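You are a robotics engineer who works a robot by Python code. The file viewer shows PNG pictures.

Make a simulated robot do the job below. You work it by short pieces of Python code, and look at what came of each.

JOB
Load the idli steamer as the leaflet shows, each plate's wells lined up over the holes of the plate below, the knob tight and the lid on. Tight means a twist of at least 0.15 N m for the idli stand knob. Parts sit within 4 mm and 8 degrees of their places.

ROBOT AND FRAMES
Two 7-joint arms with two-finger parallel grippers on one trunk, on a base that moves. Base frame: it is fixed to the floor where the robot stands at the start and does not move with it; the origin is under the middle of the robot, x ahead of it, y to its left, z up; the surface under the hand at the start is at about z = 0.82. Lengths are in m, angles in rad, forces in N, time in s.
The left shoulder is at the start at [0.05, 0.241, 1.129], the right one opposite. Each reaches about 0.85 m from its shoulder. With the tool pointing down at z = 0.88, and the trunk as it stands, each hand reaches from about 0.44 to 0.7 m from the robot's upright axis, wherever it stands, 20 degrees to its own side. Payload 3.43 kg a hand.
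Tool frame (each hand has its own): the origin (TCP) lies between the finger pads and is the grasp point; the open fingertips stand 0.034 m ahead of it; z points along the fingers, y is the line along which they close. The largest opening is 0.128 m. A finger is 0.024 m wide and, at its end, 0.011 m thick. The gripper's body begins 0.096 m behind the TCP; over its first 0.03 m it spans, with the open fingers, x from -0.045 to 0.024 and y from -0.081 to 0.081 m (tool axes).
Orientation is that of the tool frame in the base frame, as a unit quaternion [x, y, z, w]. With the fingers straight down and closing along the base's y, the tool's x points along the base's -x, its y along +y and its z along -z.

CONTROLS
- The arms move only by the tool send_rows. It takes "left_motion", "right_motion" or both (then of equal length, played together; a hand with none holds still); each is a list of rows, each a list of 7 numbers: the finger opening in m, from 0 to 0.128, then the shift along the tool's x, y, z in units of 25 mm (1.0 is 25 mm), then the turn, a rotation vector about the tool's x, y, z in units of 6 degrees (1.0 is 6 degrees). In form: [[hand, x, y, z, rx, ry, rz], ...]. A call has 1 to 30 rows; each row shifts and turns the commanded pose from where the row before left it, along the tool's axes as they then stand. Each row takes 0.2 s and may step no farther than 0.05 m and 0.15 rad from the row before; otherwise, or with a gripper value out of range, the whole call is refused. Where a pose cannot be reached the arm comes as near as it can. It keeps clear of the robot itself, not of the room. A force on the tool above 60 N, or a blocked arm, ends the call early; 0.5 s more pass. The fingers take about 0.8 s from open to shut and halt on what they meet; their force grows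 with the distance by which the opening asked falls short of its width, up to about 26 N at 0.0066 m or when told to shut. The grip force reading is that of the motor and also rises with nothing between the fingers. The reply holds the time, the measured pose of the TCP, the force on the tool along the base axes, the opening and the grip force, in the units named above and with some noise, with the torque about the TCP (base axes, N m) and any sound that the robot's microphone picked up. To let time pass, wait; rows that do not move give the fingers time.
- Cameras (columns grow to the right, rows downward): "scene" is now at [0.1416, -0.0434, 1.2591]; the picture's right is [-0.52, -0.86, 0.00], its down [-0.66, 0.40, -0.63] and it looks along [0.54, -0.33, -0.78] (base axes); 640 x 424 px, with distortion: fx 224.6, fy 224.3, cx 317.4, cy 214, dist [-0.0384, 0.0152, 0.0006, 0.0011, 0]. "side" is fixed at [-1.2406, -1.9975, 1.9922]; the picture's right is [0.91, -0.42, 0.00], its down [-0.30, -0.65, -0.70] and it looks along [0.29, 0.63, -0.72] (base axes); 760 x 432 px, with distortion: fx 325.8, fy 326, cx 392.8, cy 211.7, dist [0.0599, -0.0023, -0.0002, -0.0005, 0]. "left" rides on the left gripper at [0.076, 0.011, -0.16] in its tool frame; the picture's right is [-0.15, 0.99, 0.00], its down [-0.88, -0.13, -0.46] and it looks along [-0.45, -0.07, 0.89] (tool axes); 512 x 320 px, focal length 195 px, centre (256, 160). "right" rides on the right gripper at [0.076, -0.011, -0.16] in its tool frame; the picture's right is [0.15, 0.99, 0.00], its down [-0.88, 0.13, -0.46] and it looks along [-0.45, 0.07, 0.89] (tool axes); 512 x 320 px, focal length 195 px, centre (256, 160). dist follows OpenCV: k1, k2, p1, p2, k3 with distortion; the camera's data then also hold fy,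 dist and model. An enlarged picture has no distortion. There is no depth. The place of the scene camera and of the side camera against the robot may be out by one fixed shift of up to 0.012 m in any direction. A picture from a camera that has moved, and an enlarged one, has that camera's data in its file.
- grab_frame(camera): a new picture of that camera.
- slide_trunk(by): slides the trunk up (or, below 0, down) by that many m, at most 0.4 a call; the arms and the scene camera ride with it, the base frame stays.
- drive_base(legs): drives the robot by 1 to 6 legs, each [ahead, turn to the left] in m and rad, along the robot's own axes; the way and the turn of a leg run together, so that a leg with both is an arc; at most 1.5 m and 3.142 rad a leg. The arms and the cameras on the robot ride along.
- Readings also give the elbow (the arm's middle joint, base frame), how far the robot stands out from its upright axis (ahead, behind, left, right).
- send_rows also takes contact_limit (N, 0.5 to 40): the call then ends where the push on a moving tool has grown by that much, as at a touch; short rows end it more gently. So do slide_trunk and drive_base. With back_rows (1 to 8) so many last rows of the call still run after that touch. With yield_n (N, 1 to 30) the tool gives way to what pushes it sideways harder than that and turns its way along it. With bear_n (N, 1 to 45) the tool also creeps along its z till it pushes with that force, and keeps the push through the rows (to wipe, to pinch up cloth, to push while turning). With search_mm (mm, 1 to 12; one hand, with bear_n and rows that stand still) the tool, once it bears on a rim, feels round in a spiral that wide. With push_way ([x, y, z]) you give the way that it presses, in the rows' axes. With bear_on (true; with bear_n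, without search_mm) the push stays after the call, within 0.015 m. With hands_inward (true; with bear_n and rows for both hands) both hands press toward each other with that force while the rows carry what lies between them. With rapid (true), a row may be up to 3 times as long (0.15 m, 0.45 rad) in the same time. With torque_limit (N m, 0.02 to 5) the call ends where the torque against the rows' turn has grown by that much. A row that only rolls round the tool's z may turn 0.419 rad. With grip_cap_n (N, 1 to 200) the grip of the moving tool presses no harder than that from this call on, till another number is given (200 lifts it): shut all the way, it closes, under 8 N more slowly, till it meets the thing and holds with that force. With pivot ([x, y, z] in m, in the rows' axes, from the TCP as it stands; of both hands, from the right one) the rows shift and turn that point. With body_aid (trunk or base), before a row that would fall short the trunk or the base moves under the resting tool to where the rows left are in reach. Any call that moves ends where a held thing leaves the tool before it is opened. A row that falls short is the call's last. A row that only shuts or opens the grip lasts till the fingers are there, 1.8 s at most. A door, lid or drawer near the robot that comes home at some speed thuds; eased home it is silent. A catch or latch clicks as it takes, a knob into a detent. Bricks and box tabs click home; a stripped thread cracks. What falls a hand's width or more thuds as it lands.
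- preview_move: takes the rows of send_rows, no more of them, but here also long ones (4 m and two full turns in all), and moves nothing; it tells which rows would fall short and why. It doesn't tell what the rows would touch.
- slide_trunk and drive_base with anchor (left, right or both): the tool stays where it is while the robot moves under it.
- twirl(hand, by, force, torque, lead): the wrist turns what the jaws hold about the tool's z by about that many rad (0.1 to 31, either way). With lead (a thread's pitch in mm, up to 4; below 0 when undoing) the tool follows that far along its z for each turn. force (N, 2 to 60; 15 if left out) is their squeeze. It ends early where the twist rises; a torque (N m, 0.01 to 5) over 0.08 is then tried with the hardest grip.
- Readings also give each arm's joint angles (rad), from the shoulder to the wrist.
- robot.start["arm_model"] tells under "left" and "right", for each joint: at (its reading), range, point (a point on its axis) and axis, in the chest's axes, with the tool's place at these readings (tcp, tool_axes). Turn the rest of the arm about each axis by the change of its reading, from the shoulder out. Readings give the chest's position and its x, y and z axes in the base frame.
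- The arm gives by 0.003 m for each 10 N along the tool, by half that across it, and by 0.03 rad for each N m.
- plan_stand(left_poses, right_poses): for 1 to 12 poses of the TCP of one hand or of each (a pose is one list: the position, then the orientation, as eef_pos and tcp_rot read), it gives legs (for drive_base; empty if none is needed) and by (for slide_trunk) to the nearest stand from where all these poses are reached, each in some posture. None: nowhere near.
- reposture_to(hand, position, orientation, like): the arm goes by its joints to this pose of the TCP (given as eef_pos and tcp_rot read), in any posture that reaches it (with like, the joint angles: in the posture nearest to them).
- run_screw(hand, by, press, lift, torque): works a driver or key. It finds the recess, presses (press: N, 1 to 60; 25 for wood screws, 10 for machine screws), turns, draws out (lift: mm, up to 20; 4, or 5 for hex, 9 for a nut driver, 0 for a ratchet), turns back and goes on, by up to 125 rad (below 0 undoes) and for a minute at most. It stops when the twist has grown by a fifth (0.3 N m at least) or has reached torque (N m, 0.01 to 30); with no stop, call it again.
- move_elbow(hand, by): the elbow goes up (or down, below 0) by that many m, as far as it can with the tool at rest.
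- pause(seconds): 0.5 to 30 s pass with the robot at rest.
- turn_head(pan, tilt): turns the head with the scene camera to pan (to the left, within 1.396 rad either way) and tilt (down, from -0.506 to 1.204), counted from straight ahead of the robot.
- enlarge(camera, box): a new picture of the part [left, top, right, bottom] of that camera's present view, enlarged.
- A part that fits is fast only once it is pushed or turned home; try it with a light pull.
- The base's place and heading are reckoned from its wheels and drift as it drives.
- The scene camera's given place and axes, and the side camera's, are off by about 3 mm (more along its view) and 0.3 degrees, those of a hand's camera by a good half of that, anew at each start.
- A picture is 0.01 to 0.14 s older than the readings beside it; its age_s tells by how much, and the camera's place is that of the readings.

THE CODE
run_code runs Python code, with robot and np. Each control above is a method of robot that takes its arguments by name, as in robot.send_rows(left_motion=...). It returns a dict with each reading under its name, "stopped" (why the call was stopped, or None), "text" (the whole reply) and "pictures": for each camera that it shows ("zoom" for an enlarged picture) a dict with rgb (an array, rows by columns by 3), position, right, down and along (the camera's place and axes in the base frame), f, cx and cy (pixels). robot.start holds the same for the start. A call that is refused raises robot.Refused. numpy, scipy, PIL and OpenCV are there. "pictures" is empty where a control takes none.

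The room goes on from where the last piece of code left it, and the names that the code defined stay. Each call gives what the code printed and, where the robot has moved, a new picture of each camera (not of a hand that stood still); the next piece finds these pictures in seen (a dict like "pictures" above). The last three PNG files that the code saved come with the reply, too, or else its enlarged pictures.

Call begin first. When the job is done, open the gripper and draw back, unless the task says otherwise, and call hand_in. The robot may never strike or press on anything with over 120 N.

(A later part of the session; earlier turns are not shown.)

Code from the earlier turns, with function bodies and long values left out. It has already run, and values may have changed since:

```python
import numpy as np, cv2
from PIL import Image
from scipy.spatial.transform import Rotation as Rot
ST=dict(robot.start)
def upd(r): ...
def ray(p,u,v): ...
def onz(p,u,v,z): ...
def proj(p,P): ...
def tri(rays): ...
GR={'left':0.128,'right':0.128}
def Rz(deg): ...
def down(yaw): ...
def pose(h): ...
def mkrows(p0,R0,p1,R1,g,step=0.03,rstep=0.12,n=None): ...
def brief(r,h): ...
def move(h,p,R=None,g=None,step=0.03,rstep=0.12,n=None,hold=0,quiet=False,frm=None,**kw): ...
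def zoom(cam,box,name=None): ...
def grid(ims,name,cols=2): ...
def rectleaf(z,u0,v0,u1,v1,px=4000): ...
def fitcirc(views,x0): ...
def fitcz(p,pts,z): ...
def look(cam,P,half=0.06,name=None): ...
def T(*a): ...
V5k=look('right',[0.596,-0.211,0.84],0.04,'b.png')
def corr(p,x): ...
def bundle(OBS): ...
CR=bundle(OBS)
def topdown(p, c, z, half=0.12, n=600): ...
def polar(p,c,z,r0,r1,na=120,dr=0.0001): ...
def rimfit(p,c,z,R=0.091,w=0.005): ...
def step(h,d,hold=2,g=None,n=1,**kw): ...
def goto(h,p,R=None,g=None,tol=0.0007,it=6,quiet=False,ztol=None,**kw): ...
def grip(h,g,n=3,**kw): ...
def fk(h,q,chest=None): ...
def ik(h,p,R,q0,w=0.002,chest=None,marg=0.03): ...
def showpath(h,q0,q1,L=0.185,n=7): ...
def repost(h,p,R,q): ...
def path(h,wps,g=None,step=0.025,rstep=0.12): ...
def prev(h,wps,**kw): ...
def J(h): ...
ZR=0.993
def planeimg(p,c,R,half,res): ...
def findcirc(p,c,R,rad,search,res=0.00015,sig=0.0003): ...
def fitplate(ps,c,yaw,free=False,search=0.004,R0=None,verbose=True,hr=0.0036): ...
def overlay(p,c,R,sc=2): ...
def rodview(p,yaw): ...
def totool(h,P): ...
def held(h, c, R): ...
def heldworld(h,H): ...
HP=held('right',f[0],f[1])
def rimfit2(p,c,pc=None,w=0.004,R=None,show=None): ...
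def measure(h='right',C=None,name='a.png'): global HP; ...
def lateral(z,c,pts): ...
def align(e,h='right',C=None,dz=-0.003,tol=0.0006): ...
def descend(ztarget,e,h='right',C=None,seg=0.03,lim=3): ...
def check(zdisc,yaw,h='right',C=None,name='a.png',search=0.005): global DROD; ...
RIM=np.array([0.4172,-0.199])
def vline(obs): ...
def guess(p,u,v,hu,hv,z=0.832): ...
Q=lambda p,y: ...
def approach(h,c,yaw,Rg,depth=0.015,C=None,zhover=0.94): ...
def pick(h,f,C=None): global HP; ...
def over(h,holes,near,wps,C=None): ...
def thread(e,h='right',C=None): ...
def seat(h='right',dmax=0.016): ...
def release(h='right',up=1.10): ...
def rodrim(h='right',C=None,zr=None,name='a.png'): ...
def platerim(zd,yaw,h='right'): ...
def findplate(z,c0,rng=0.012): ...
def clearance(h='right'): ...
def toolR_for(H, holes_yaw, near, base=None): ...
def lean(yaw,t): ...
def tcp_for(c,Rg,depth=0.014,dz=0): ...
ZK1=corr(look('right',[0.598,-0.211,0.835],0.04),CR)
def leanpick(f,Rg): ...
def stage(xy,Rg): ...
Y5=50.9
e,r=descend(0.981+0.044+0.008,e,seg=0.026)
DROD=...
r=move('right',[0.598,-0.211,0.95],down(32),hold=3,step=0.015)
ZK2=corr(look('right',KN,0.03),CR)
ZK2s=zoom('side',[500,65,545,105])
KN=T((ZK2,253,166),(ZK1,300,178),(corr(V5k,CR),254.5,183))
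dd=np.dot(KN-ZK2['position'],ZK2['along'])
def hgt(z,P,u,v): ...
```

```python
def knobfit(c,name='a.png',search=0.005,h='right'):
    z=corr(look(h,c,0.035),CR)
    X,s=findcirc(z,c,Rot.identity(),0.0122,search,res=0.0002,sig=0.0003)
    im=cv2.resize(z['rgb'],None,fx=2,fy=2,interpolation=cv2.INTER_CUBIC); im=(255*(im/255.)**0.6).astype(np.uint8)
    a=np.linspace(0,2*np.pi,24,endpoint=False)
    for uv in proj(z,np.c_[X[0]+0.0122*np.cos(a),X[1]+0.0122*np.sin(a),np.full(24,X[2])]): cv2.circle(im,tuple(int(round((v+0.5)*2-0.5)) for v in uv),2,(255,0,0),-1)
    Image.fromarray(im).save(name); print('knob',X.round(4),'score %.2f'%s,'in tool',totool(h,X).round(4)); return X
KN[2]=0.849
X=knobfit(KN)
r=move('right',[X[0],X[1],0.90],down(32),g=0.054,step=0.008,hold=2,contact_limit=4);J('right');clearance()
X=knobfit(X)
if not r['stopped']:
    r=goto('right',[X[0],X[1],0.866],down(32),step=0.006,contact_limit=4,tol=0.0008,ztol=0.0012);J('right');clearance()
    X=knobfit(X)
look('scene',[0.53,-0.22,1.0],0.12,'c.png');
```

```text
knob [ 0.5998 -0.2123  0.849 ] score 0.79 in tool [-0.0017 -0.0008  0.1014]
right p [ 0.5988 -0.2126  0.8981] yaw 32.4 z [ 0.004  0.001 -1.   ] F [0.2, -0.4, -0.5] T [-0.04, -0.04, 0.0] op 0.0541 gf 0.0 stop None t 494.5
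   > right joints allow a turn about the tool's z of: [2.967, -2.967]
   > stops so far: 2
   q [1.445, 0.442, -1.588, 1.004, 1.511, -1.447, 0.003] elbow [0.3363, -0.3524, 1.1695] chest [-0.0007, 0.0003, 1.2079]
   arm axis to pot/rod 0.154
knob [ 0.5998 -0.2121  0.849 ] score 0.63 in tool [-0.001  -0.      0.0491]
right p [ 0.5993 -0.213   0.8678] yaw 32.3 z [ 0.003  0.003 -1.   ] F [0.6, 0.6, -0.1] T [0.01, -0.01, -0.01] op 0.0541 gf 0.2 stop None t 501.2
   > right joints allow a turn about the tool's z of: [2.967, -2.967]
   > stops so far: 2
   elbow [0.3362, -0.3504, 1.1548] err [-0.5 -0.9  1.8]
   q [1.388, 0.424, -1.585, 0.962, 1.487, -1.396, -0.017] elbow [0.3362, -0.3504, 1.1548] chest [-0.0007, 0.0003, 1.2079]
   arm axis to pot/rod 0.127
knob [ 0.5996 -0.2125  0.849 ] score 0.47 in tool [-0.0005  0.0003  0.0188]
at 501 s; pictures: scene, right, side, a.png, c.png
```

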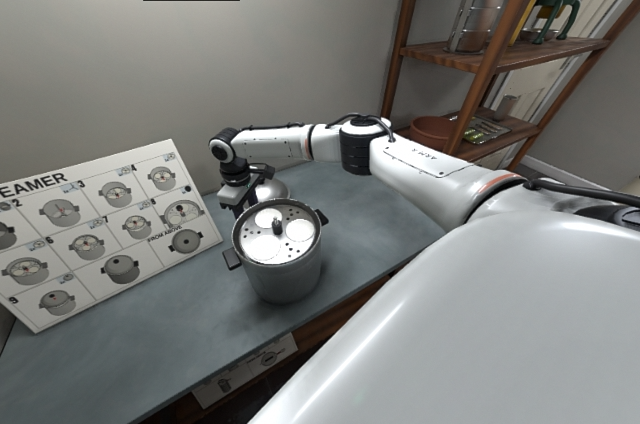

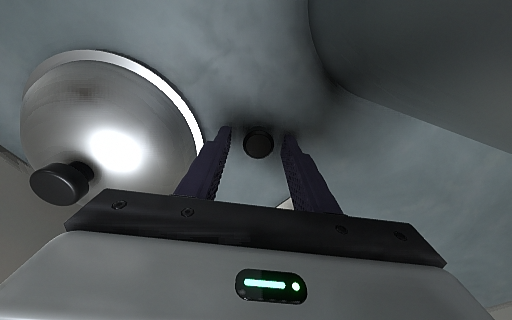

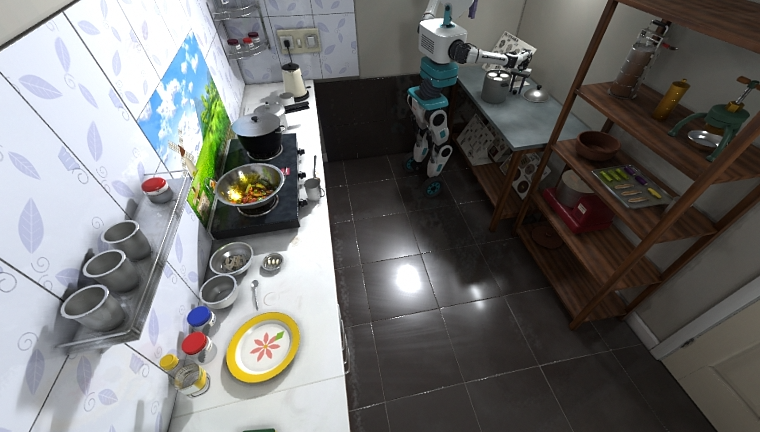

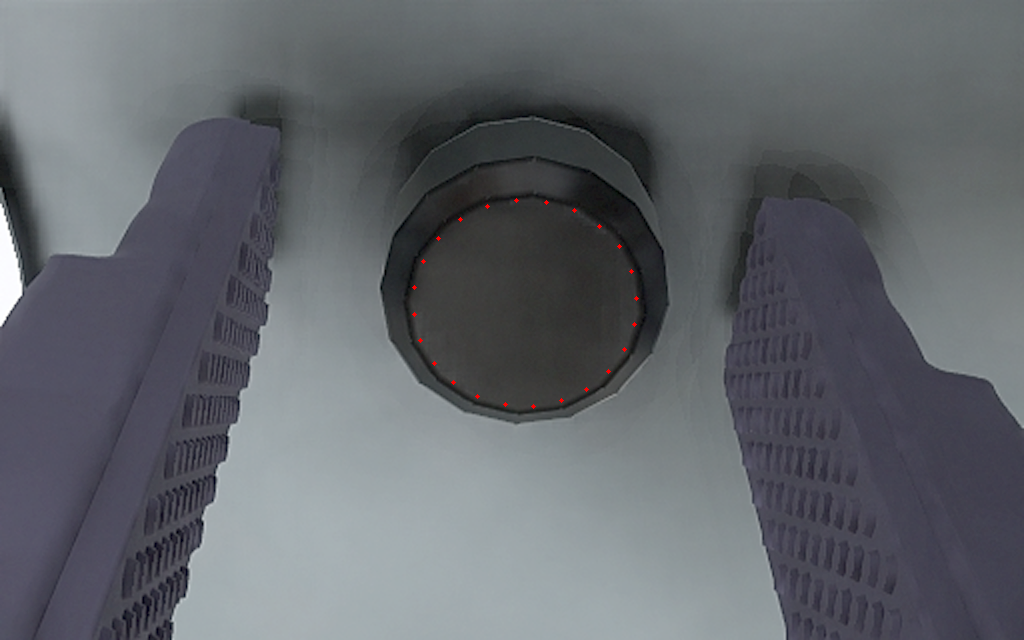

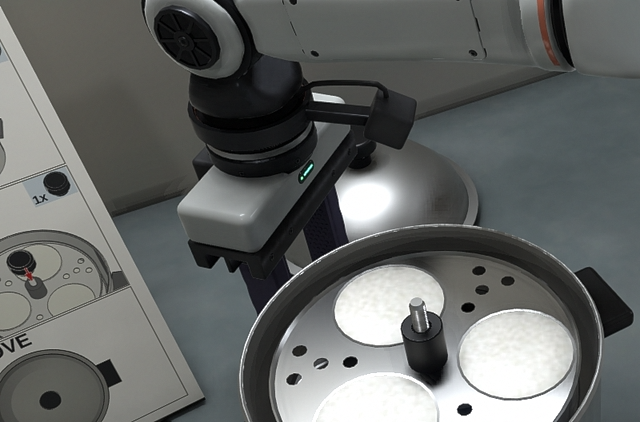

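```python
grip('right',0.038,2); grip('right',0.0,4)
ZG=pose('right')[0][2]; print('grip z',ZG)
p=pose('right')[0]
r=move('right',p+[0,0,0.05],step=0.008,hold=2,contact_limit=6)
X=knobfit(X+pose('right')[0]-p); HK=totool('right',X)
r=move('right',[p[0],p[1],1.0],step=0.015)
r=move('right',[0.57,-0.208,1.105],step=0.02)
r=goto('right',[0.4165,-0.1986,1.098],down(30),step=0.02,tol=0.001);J('right')
def kmeasure():
    p,R=pose('right'); X=knobfit(p+R.apply(HK),search=0.003)
    b=corr(look('right',[RIM[0],RIM[1],0.981],0.09),CR); f=fitplate(b,np.r_[RIM,0.981],Y5,free='z',search=0.005)
    a=corr(look('right',[RIM[0],RIM[1],ZR],0.115),CR); c,n,m=rimfit2(a,RIM)
    e=c+DROD-X[:2]; print('need (rim) mm',(e*1000).round(2),'plate-rim',((f[0][:2]-c)*1000).round(2),n,m,'TCP',p); return e
e=kmeasure()
zs=look('scene',[0.417,-0.198,1.035],0.04); zd=zoom('side',[485,55,515,85])
grid([zs,zd],'b.png')
```

```text
right p [ 0.5993 -0.213   0.8677] yaw 32.3 z [ 0.003  0.003 -1.   ] F [0.6, 0.2, 0.2] T [0.03, -0.02, -0.01] op 0.0379 gf 0.0 stop None t 502.2
   > right joints allow a turn about the tool's z of: [2.967, -2.967]
   > stops so far: 2
right p [ 0.5993 -0.2128  0.8678] yaw 32.3 z [ 0.005  0.006 -1.   ] F [-0.3, 0.2, -0.3] T [-0.01, 0.02, -0.01] op 0.031 gf 25.9 stop None t 503.6
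   > right joints allow a turn about the tool's z of: [2.967, -2.967]
   > stops so far: 2
grip z 0.8678
right p [ 0.5995 -0.2125  0.9166] yaw 32.3 z [ 0.003  0.003 -1.   ] F [0.1, 0.6, -0.1] T [0.03, -0.01, 0.0] op 0.031 gf 25.9 stop None t 506.1
   > right joints allow a turn about the tool's z of: [2.967, -2.967]
   > stops so far: 2
knob [ 0.6016 -0.213   0.8978] score 0.39 in tool [-0.0015 -0.0015  0.0188]
right p [ 0.5993 -0.2117  0.9986] yaw 32.3 z [ 0.003  0.003 -1.   ] F [0.1, 0.2, -0.5] T [-0.01, -0.02, 0.0] op 0.031 gf 26.0 stop None t 507.8
   > right joints allow a turn about the tool's z of: [2.967, -2.967]
   > stops so far: 2
right p [ 0.5706 -0.2106  1.1041] yaw 32.3 z [ 0.003  0.003 -1.   ] F [0.8, -0.8, -0.5] T [-0.02, 0.03, 0.02] op 0.031 gf 25.9 stop None t 509.6
   > right joints allow a turn about the tool's z of: [2.967, -2.967]
   > stops so far: 2
right p [ 0.4156 -0.198   1.0977] yaw 30.0 z [-0.003 -0.003 -1.   ] F [-0.4, -0.4, 0.2] T [-0.03, 0.02, 0.01] op 0.031 gf 26.1 stop None t 516.0
   > right joints allow a turn about the tool's z of: [2.443, -3.491]
   > stops so far: 2
   elbow [0.2735, -0.4525, 1.2659] err [-0.9  0.6 -0.3]
   q [1.794, 0.812, -1.454, 1.894, 1.812, -1.787, 0.593] elbow [0.2735, -0.4525, 1.2659] chest [0.0004, -0.0002, 1.2129]
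knob [ 0.4154 -0.1989  1.0789] score 0.58 in tool [ 0.0005 -0.0006  0.0188]
plate c [ 0.415  -0.1989  0.9812] holes yaw 50.8 n [0. 0. 1.] inl 8 / 8 med 0.14 mm
need (rim) mm [-0.91  0.31] plate-rim [ 0.04 -0.32] 158 204 TCP [ 0.4156 -0.198   1.0977]
at 516 s; pictures: scene, right, side, a.png, b.png
```

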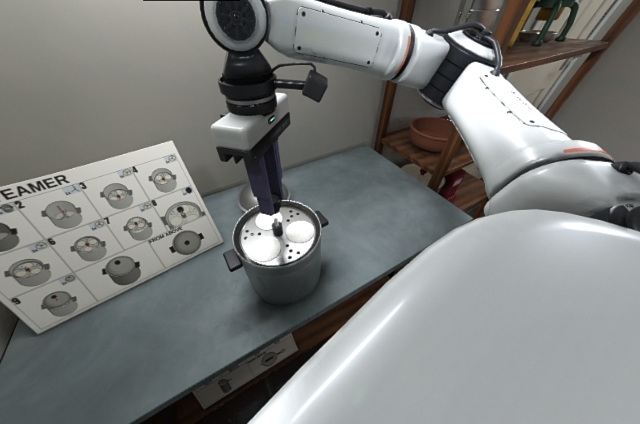

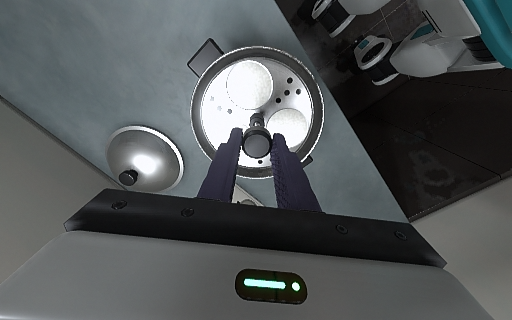

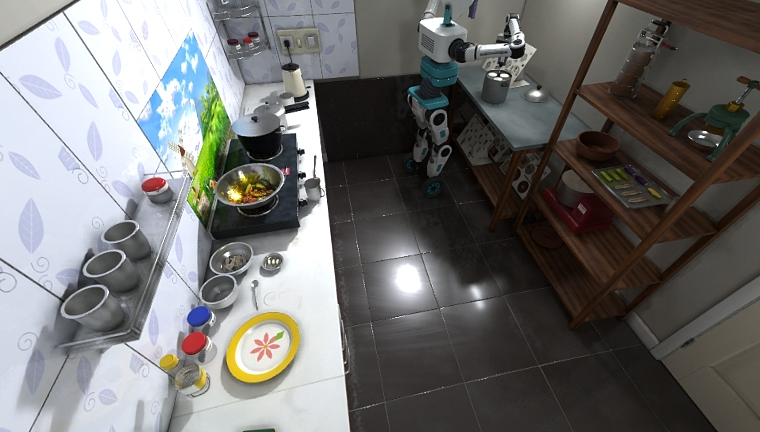

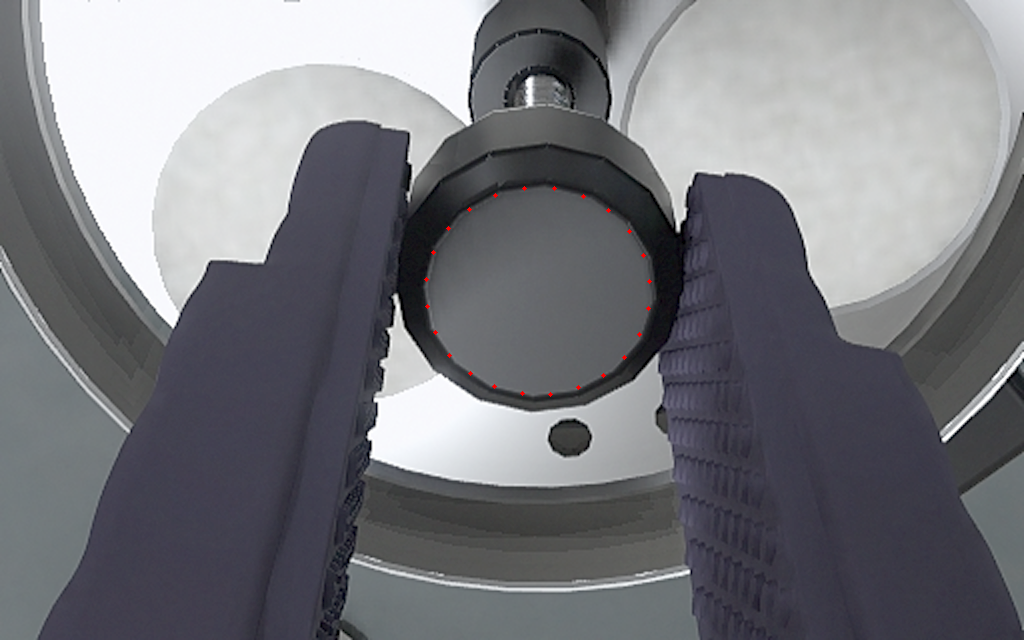

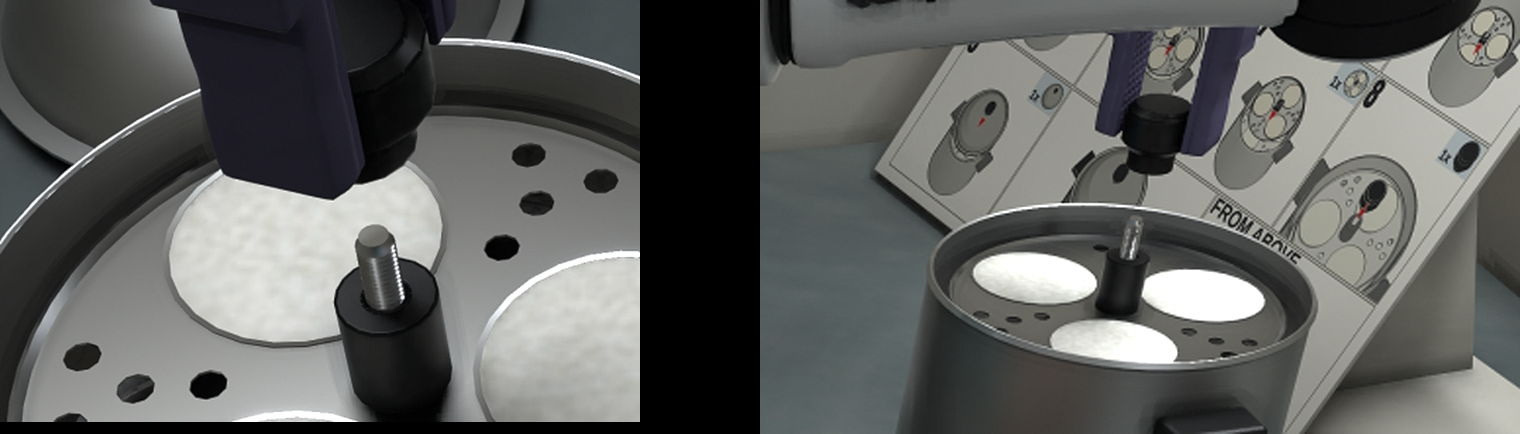

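```python
step('right',[0.7*e[0],0.7*e[1],-0.019],n=4); e=kmeasure()
for i in range(5):
    if np.linalg.norm(e)<0.0006: break
    step('right',[0.7*e[0],0.7*e[1],0]); e=kmeasure()
if np.linalg.norm(e)<0.001:
    r=step('right',[0,0,-0.028],n=24,hold=0,contact_limit=3); brief(r,'right')
    upd(robot.pause(seconds=0.6)); e=kmeasure()
zs=look('scene',[0.417,-0.198,1.025],0.04); zd=zoom('side',[490,62,508,82])
grid([zs,zd],'b.png')
```

```text
knob [ 0.416  -0.1992  1.0603] score 0.62 in tool [ 0.0006 -0.0015  0.0188]
plate c [ 0.417  -0.199   0.9803] holes yaw 50.8 n [0. 0. 1.] inl 9 / 9 med 0.07 mm
need (rim) mm [0.62 0.31] plate-rim [-0.05 -0.15] 200 204 TCP [ 0.4158 -0.1975  1.0791]
knob [ 0.4163 -0.1997  1.0598] score 0.61 in tool [ 0.0001 -0.0015  0.0188]
plate c [ 0.4173 -0.1998  0.9808] holes yaw 50.8 n [0. 0. 1.] inl 9 / 9 med 0.14 mm
need (rim) mm [0.55 0.07] plate-rim [-0.05 -0.22] 197 203 TCP [ 0.4157 -0.1982  1.0786]
right p [ 0.4154 -0.1976  1.0596] yaw 30.0 z [-0.004 -0.001 -1.   ] F [-0.6, -0.4, -0.4] T [0.04, 0.03, 0.06] op 0.031 gf 25.8 stop stopped in row 18 (right hand): the force on the tool changed by as much as was asked; the commanded pose now lies on the row's line, as far along as the tool got t 522.3
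   > right joints allow a turn about the tool's z of: [2.443, -3.491]
   > stops so far: 2
   > stopped in row 18 (right hand): the force on the tool changed by as much as was asked; the commanded pose now lies on the row's line, as far along as the tool got
knob [ 0.4174 -0.2002  1.0408] score 0.63 in tool [-0.0002 -0.0034  0.0188]
plate c [ 0.4177 -0.2004  0.98  ] holes yaw 50.7 n [0. 0. 1.] inl 9 / 9 med 0.14 mm
need (rim) mm [-0.37 -0.08] plate-rim [ 0.16 -0.14] 203 203 TCP [ 0.4156 -0.1973  1.0596]
at 523 s; pictures: scene, right, side, a.png, b.png
```

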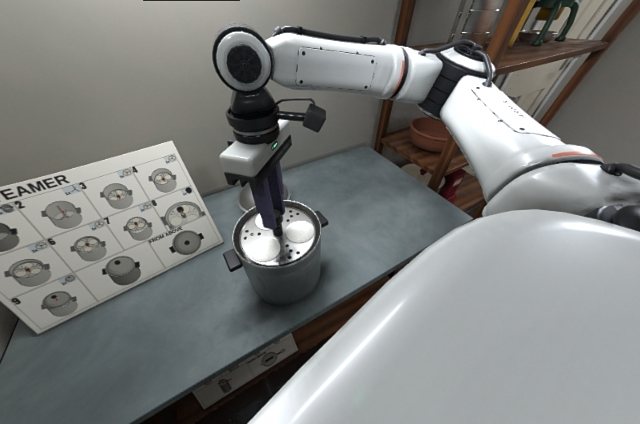

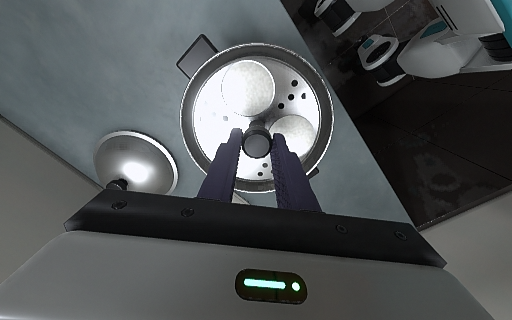

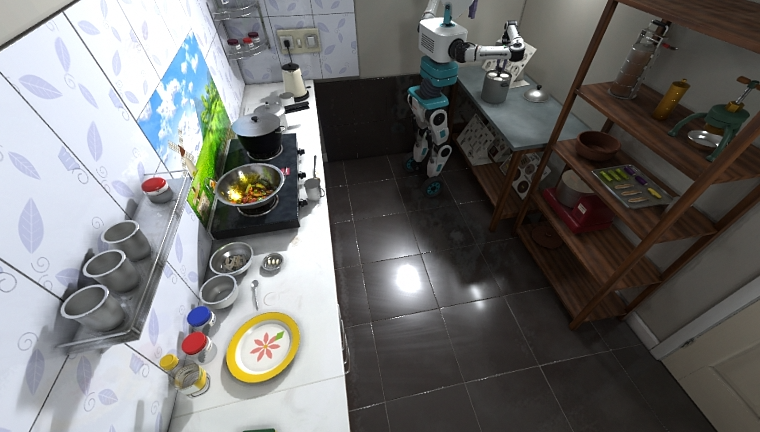

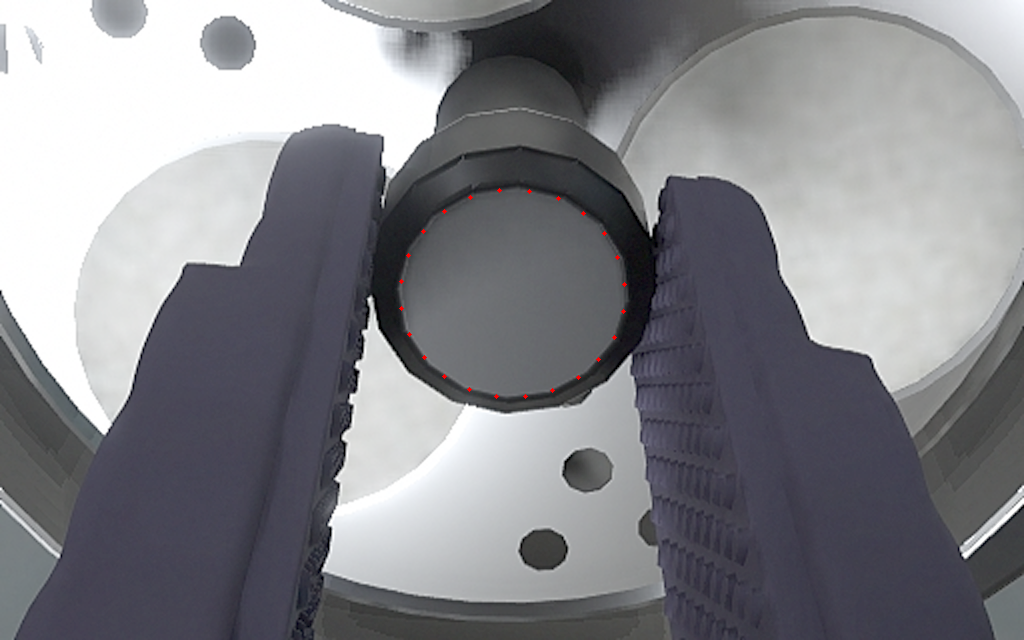

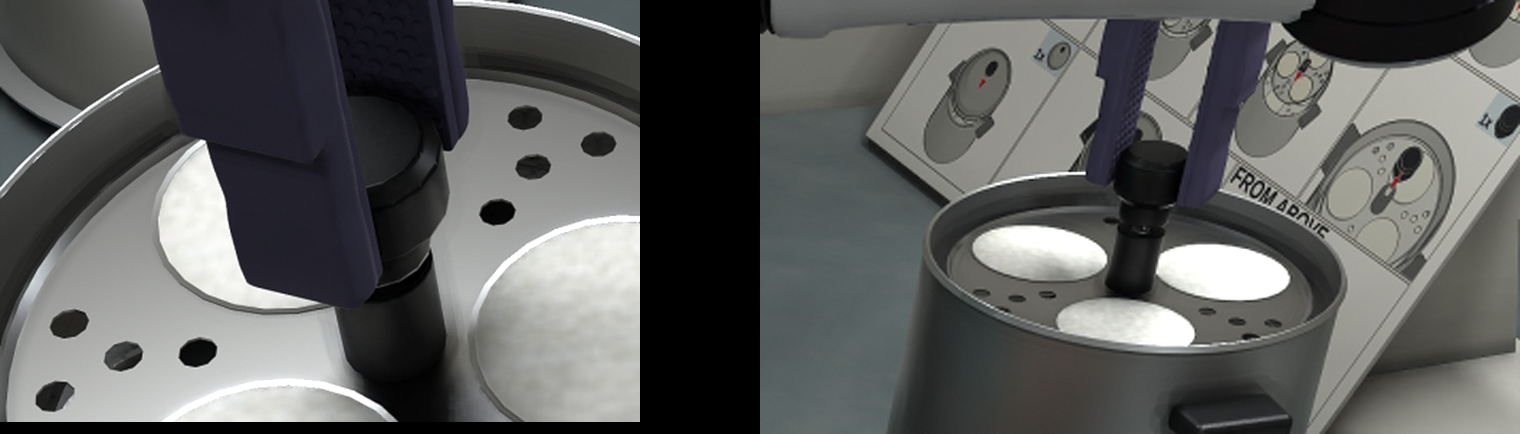

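```python
def snap(name='b.png'):
    zs=look('scene',[0.417,-0.198,1.015],0.04); zd=zoom('side',[490,62,508,82]); grid([zs,zd],name)
def pcheck():
    b=corr(look('right',[RIM[0],RIM[1],0.981],0.09),CR)
    best=None
    f=fitplate(b,np.r_[RIM,0.981],YT,free='z',search=0.006)
    a=corr(look('right',[RIM[0],RIM[1],ZR],0.115),CR); c,n,m=rimfit2(a,RIM)
    if f: print('plate-rim',((f[0][:2]-c)*1000).round(2),n,m); Image.fromarray(overlay(b,f[0],f[1])).save('a.png')
    else: Image.fromarray(b['rgb']).save('a.png')
    return f,c
YT=50.8
r=upd(robot.send_rows(right_motion=[[0.0,0,0,0,0,0,0]]*4,bear_n=4)); brief(r,'right')
r=upd(robot.send_rows(right_motion=[[0.0,0,0,0,0,0,1.5]]*13,bear_n=4,torque_limit=0.12)); brief(r,'right')
r=upd(robot.pause(seconds=0.6)); brief(r,'right')
pcheck(); snap()
```

```text
right p [ 0.4154 -0.1975  1.0595] yaw 30.0 z [-0.003 -0.003 -1.   ] F [-1.2, -1.5, 3.5] T [-0.03, 0.07, -0.01] op 0.031 gf 26.0 stop None t 523.8
   > right joints allow a turn about the tool's z of: [2.443, -3.491]
   > stops so far: 2
right p [ 0.4155 -0.1977  1.0593] yaw -87.2 z [-0.001 -0.007 -1.   ] F [-1.7, -2.5, 3.0] T [-0.04, 0.07, 0.05] op 0.031 gf 26.2 stop None t 526.9
   > right joints allow a turn about the tool's z of: [0.349, -5.585]
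   > stops so far: 2
right p [ 0.4154 -0.1978  1.0593] yaw -87.2 z [-0.001 -0.004 -1.   ] F [-1.7, -1.7, 3.3] T [-0.06, 0.04, 0.03] op 0.031 gf 25.9 stop None t 527.5
   > stops so far: 2
plate c [ 0.4154 -0.1999  0.9801] holes yaw 50.7 n [0. 0. 1.] inl 10 / 10 med 0.04 mm
plate-rim [ 0.33 -0.3 ] 171 205
at 527 s; pictures: scene, right, side, a.png, b.png
```

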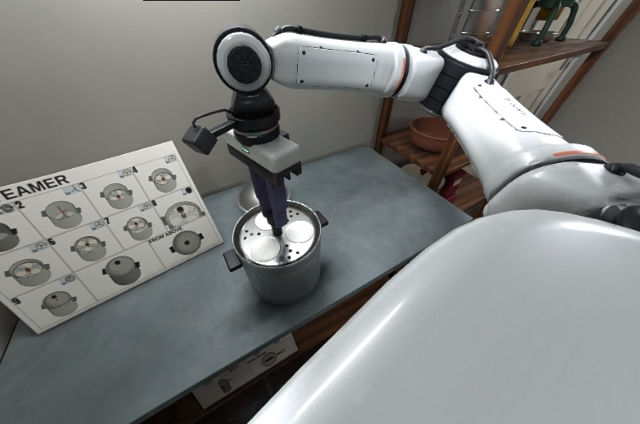

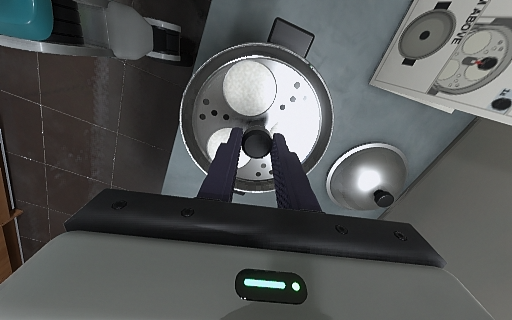

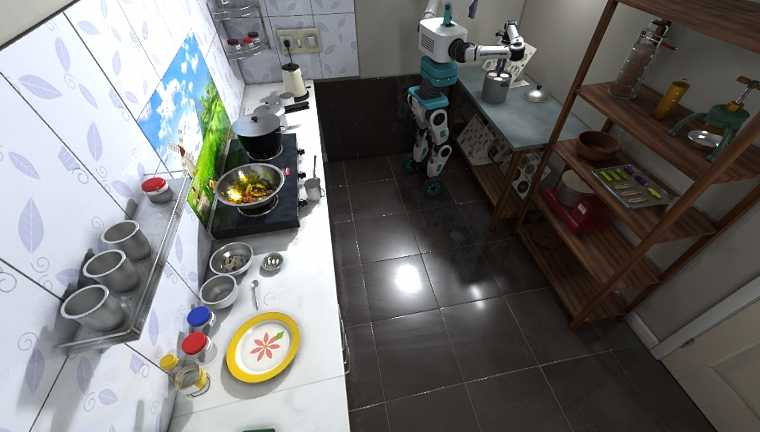

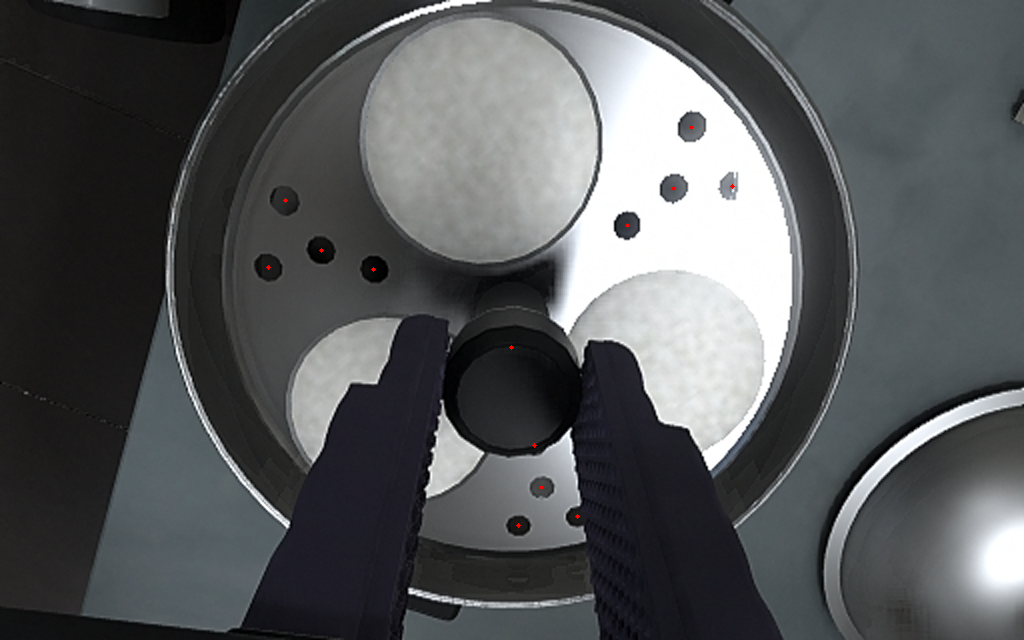

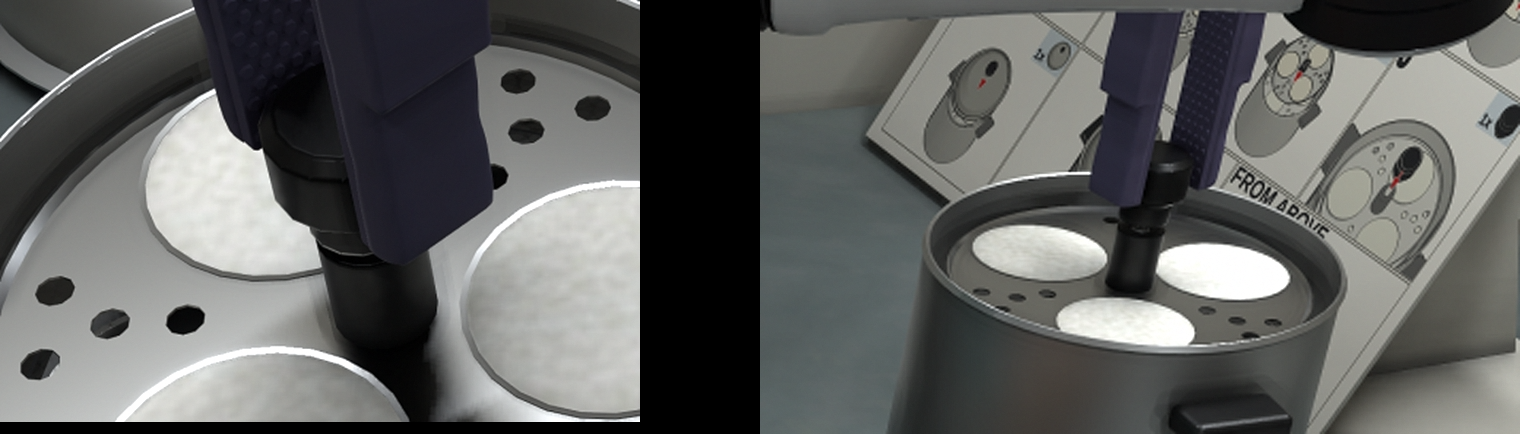

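```python
step('right',[-0.0005,-0.0007,0.0003]); r=upd(robot.pause(seconds=0.8)); brief(r,'right')
r=upd(robot.twirl(hand='right',by=6.28,force=15,torque=0.07,lead=1.25)); brief(r,'right'); GR['right']=ST['right_opening']
pcheck(); snap()
```

```text
right p [ 0.4154 -0.1978  1.0593] yaw -87.2 z [-0.001 -0.004 -1.   ] F [-1.0, -1.5, 2.9] T [-0.02, 0.06, -0.01] op 0.031 gf 25.8 stop None t 528.9
   > stops so far: 2
right p [ 0.4157 -0.1973  1.0586] yaw -87.7 z [-0.001 -0.007 -1.   ] F [-1.1, -0.7, -0.1] T [-0.01, -0.03, 0.0] op 0.048 gf 0.0 stop None t 555.1
   > stops so far: 2
   > fingers rolled: 6.283
   > strokes: 3
plate c [ 0.4153 -0.1989  0.9817] holes yaw 50.7 n [0. 0. 1.] inl 10 / 10 med 0.04 mm
plate-rim [ 0.69 -0.18] 130 202
at 555 s; pictures: scene, right, side, a.png, b.png
```

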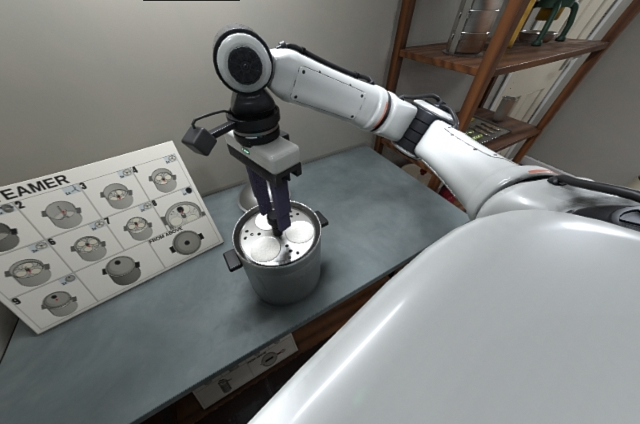

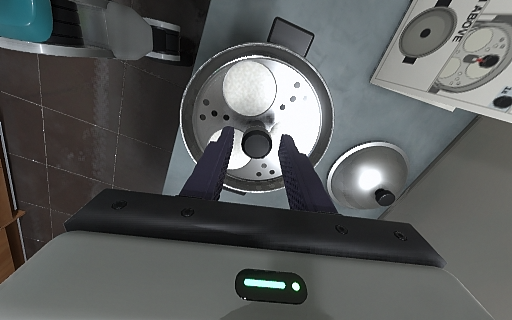

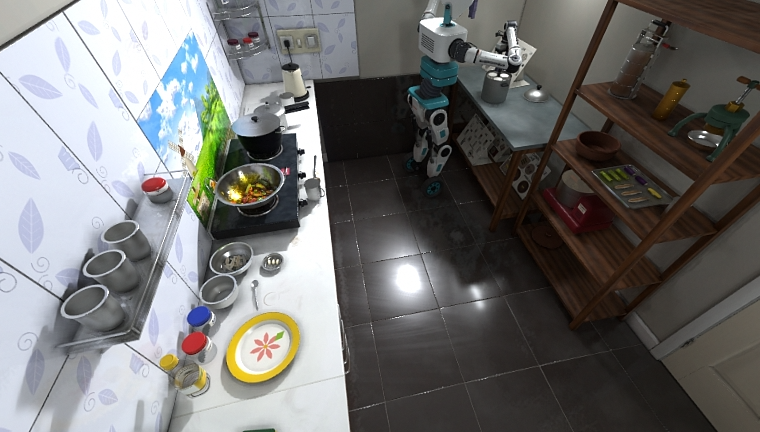

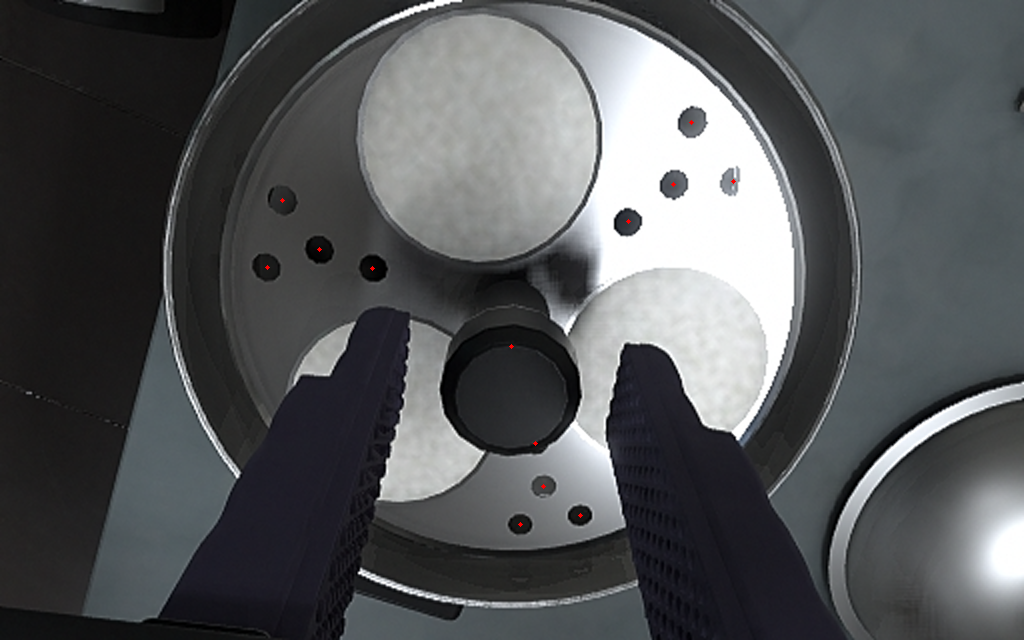

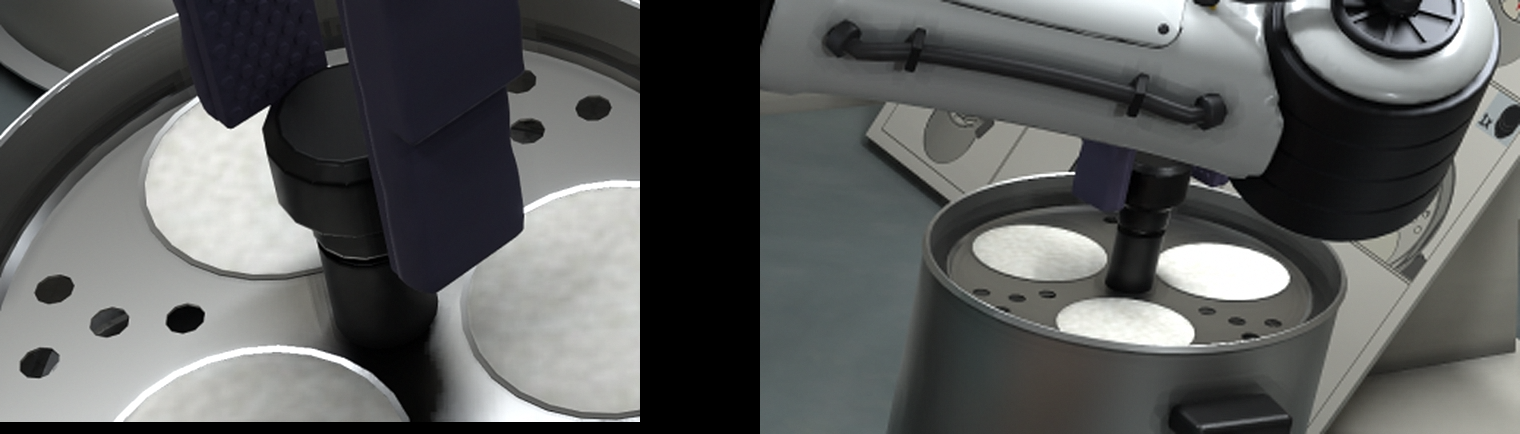

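```python
J('right');clearance()
r=upd(robot.twirl(hand='right',by=6.28,force=15,torque=0.07,lead=1.25)); brief(r,'right'); GR['right']=ST['right_opening']
J('right');clearance()
f,c=pcheck(); snap()
```

```text
q [1.374, 0.749, -1.052, 1.941, 1.567, -1.988, 2.683] elbow [0.2857, -0.4388, 1.177] chest [0.0003, -0.0002, 1.2132]
   arm axis to pot/rod 0.241
right p [ 0.415  -0.1973  1.0588] yaw 92.4 z [ 0.009 -0.011 -1.   ] F [-0.2, -0.1, 0.8] T [0.0, 0.02, -0.03] op 0.048 gf 0.0 stop None t 591.6
   > stops so far: 2
   > fingers rolled: 6.283
   > strokes: 4
   q [1.33, 0.73, -1.002, 1.948, 1.536, -2.021, -0.456] elbow [0.2899, -0.4351, 1.1647] chest [0.0003, -0.0002, 1.2132]
   arm axis to pot/rod 0.232
plate c [ 0.4162 -0.1968  0.9811] holes yaw 50.9 n [0. 0. 1.] inl 7 / 7 med 0.07 mm
plate-rim [-0.02  0.28] 193 205
at 592 s; pictures: scene, right, side, a.png, b.png
```

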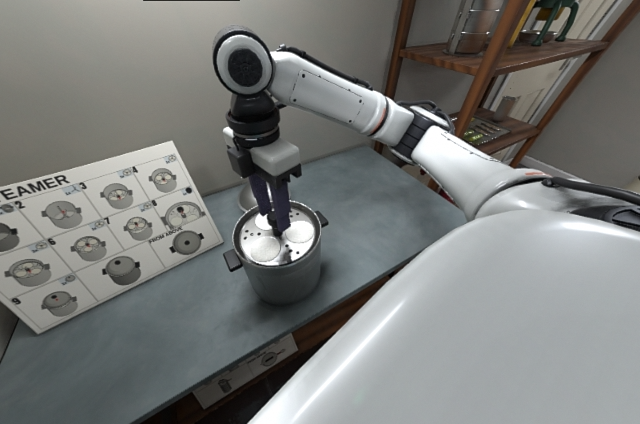

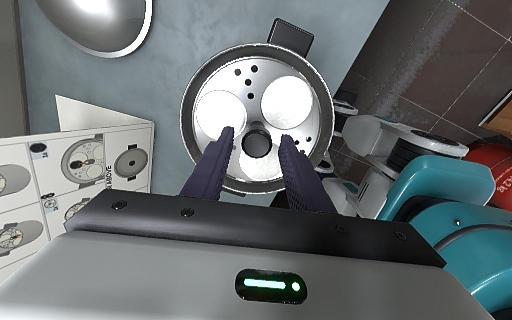

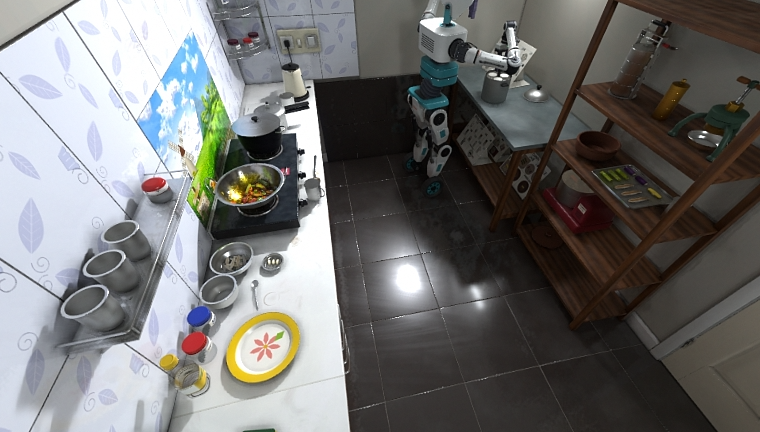

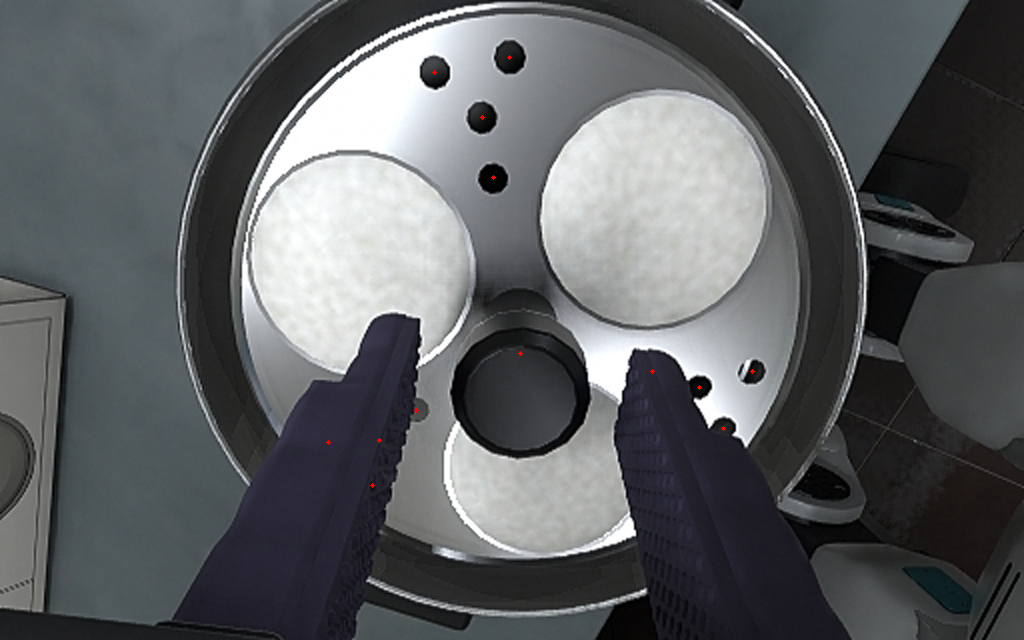

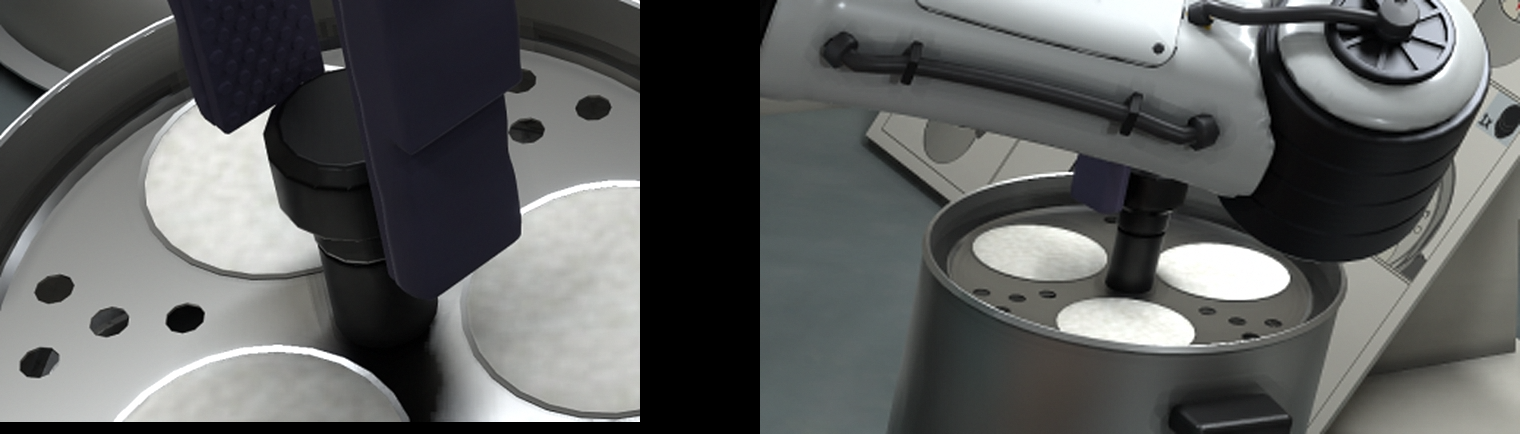

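```python
r=upd(robot.move_elbow(hand='right',by=0.11)); brief(r,'right'); J('right')
AX=np.array([0.4158,-0.1985]); GR['right']=0.048
r=goto('right',[AX[0],AX[1],1.056],down(100),tol=0.0007,ztol=0.0012); J('right')
HK=np.array([0,0,0.0188])
def kcheck():
    p=pose('right')[0]; X=knobfit(np.array([p[0],p[1],ZKT]),name='c.png',search=0.004); return X
ZKT=1.037
X=kcheck(); snap()
```

```text
right p [ 0.4151 -0.1976  1.0586] yaw 92.3 z [ 0.006 -0.014 -1.   ] F [0.4, -0.7, -0.8] T [0.0, 0.0, -0.01] op 0.048 gf 0.0 stop None t 593.1
   > stops so far: 2
   q [1.881, 0.824, -1.684, 1.948, 1.798, -1.609, -0.496] elbow [0.263, -0.4535, 1.2793] chest [0.0004, -0.0002, 1.2133]
right p [ 0.4162 -0.199   1.0549] yaw 100.0 z [ 0.001  0.004 -1.   ] F [0.1, 0.3, -0.3] T [0.03, -0.01, 0.03] op 0.048 gf 0.1 stop None t 594.0
   > right joints allow a turn about the tool's z of: [3.665, -2.269]
   > stops so far: 2
   elbow [0.2628, -0.4614, 1.2778] err [ 0.4 -0.5 -1.1]
   q [1.861, 0.836, -1.665, 1.948, 1.792, -1.607, -0.639] elbow [0.2628, -0.4614, 1.2778] chest [0.0002, -0.0002, 1.2132]
knob [ 0.416  -0.1968  1.037 ] score 0.45 in tool [-0.0021 -0.0002  0.0179]
at 594 s; pictures: scene, right, side, c.png, b.png
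```

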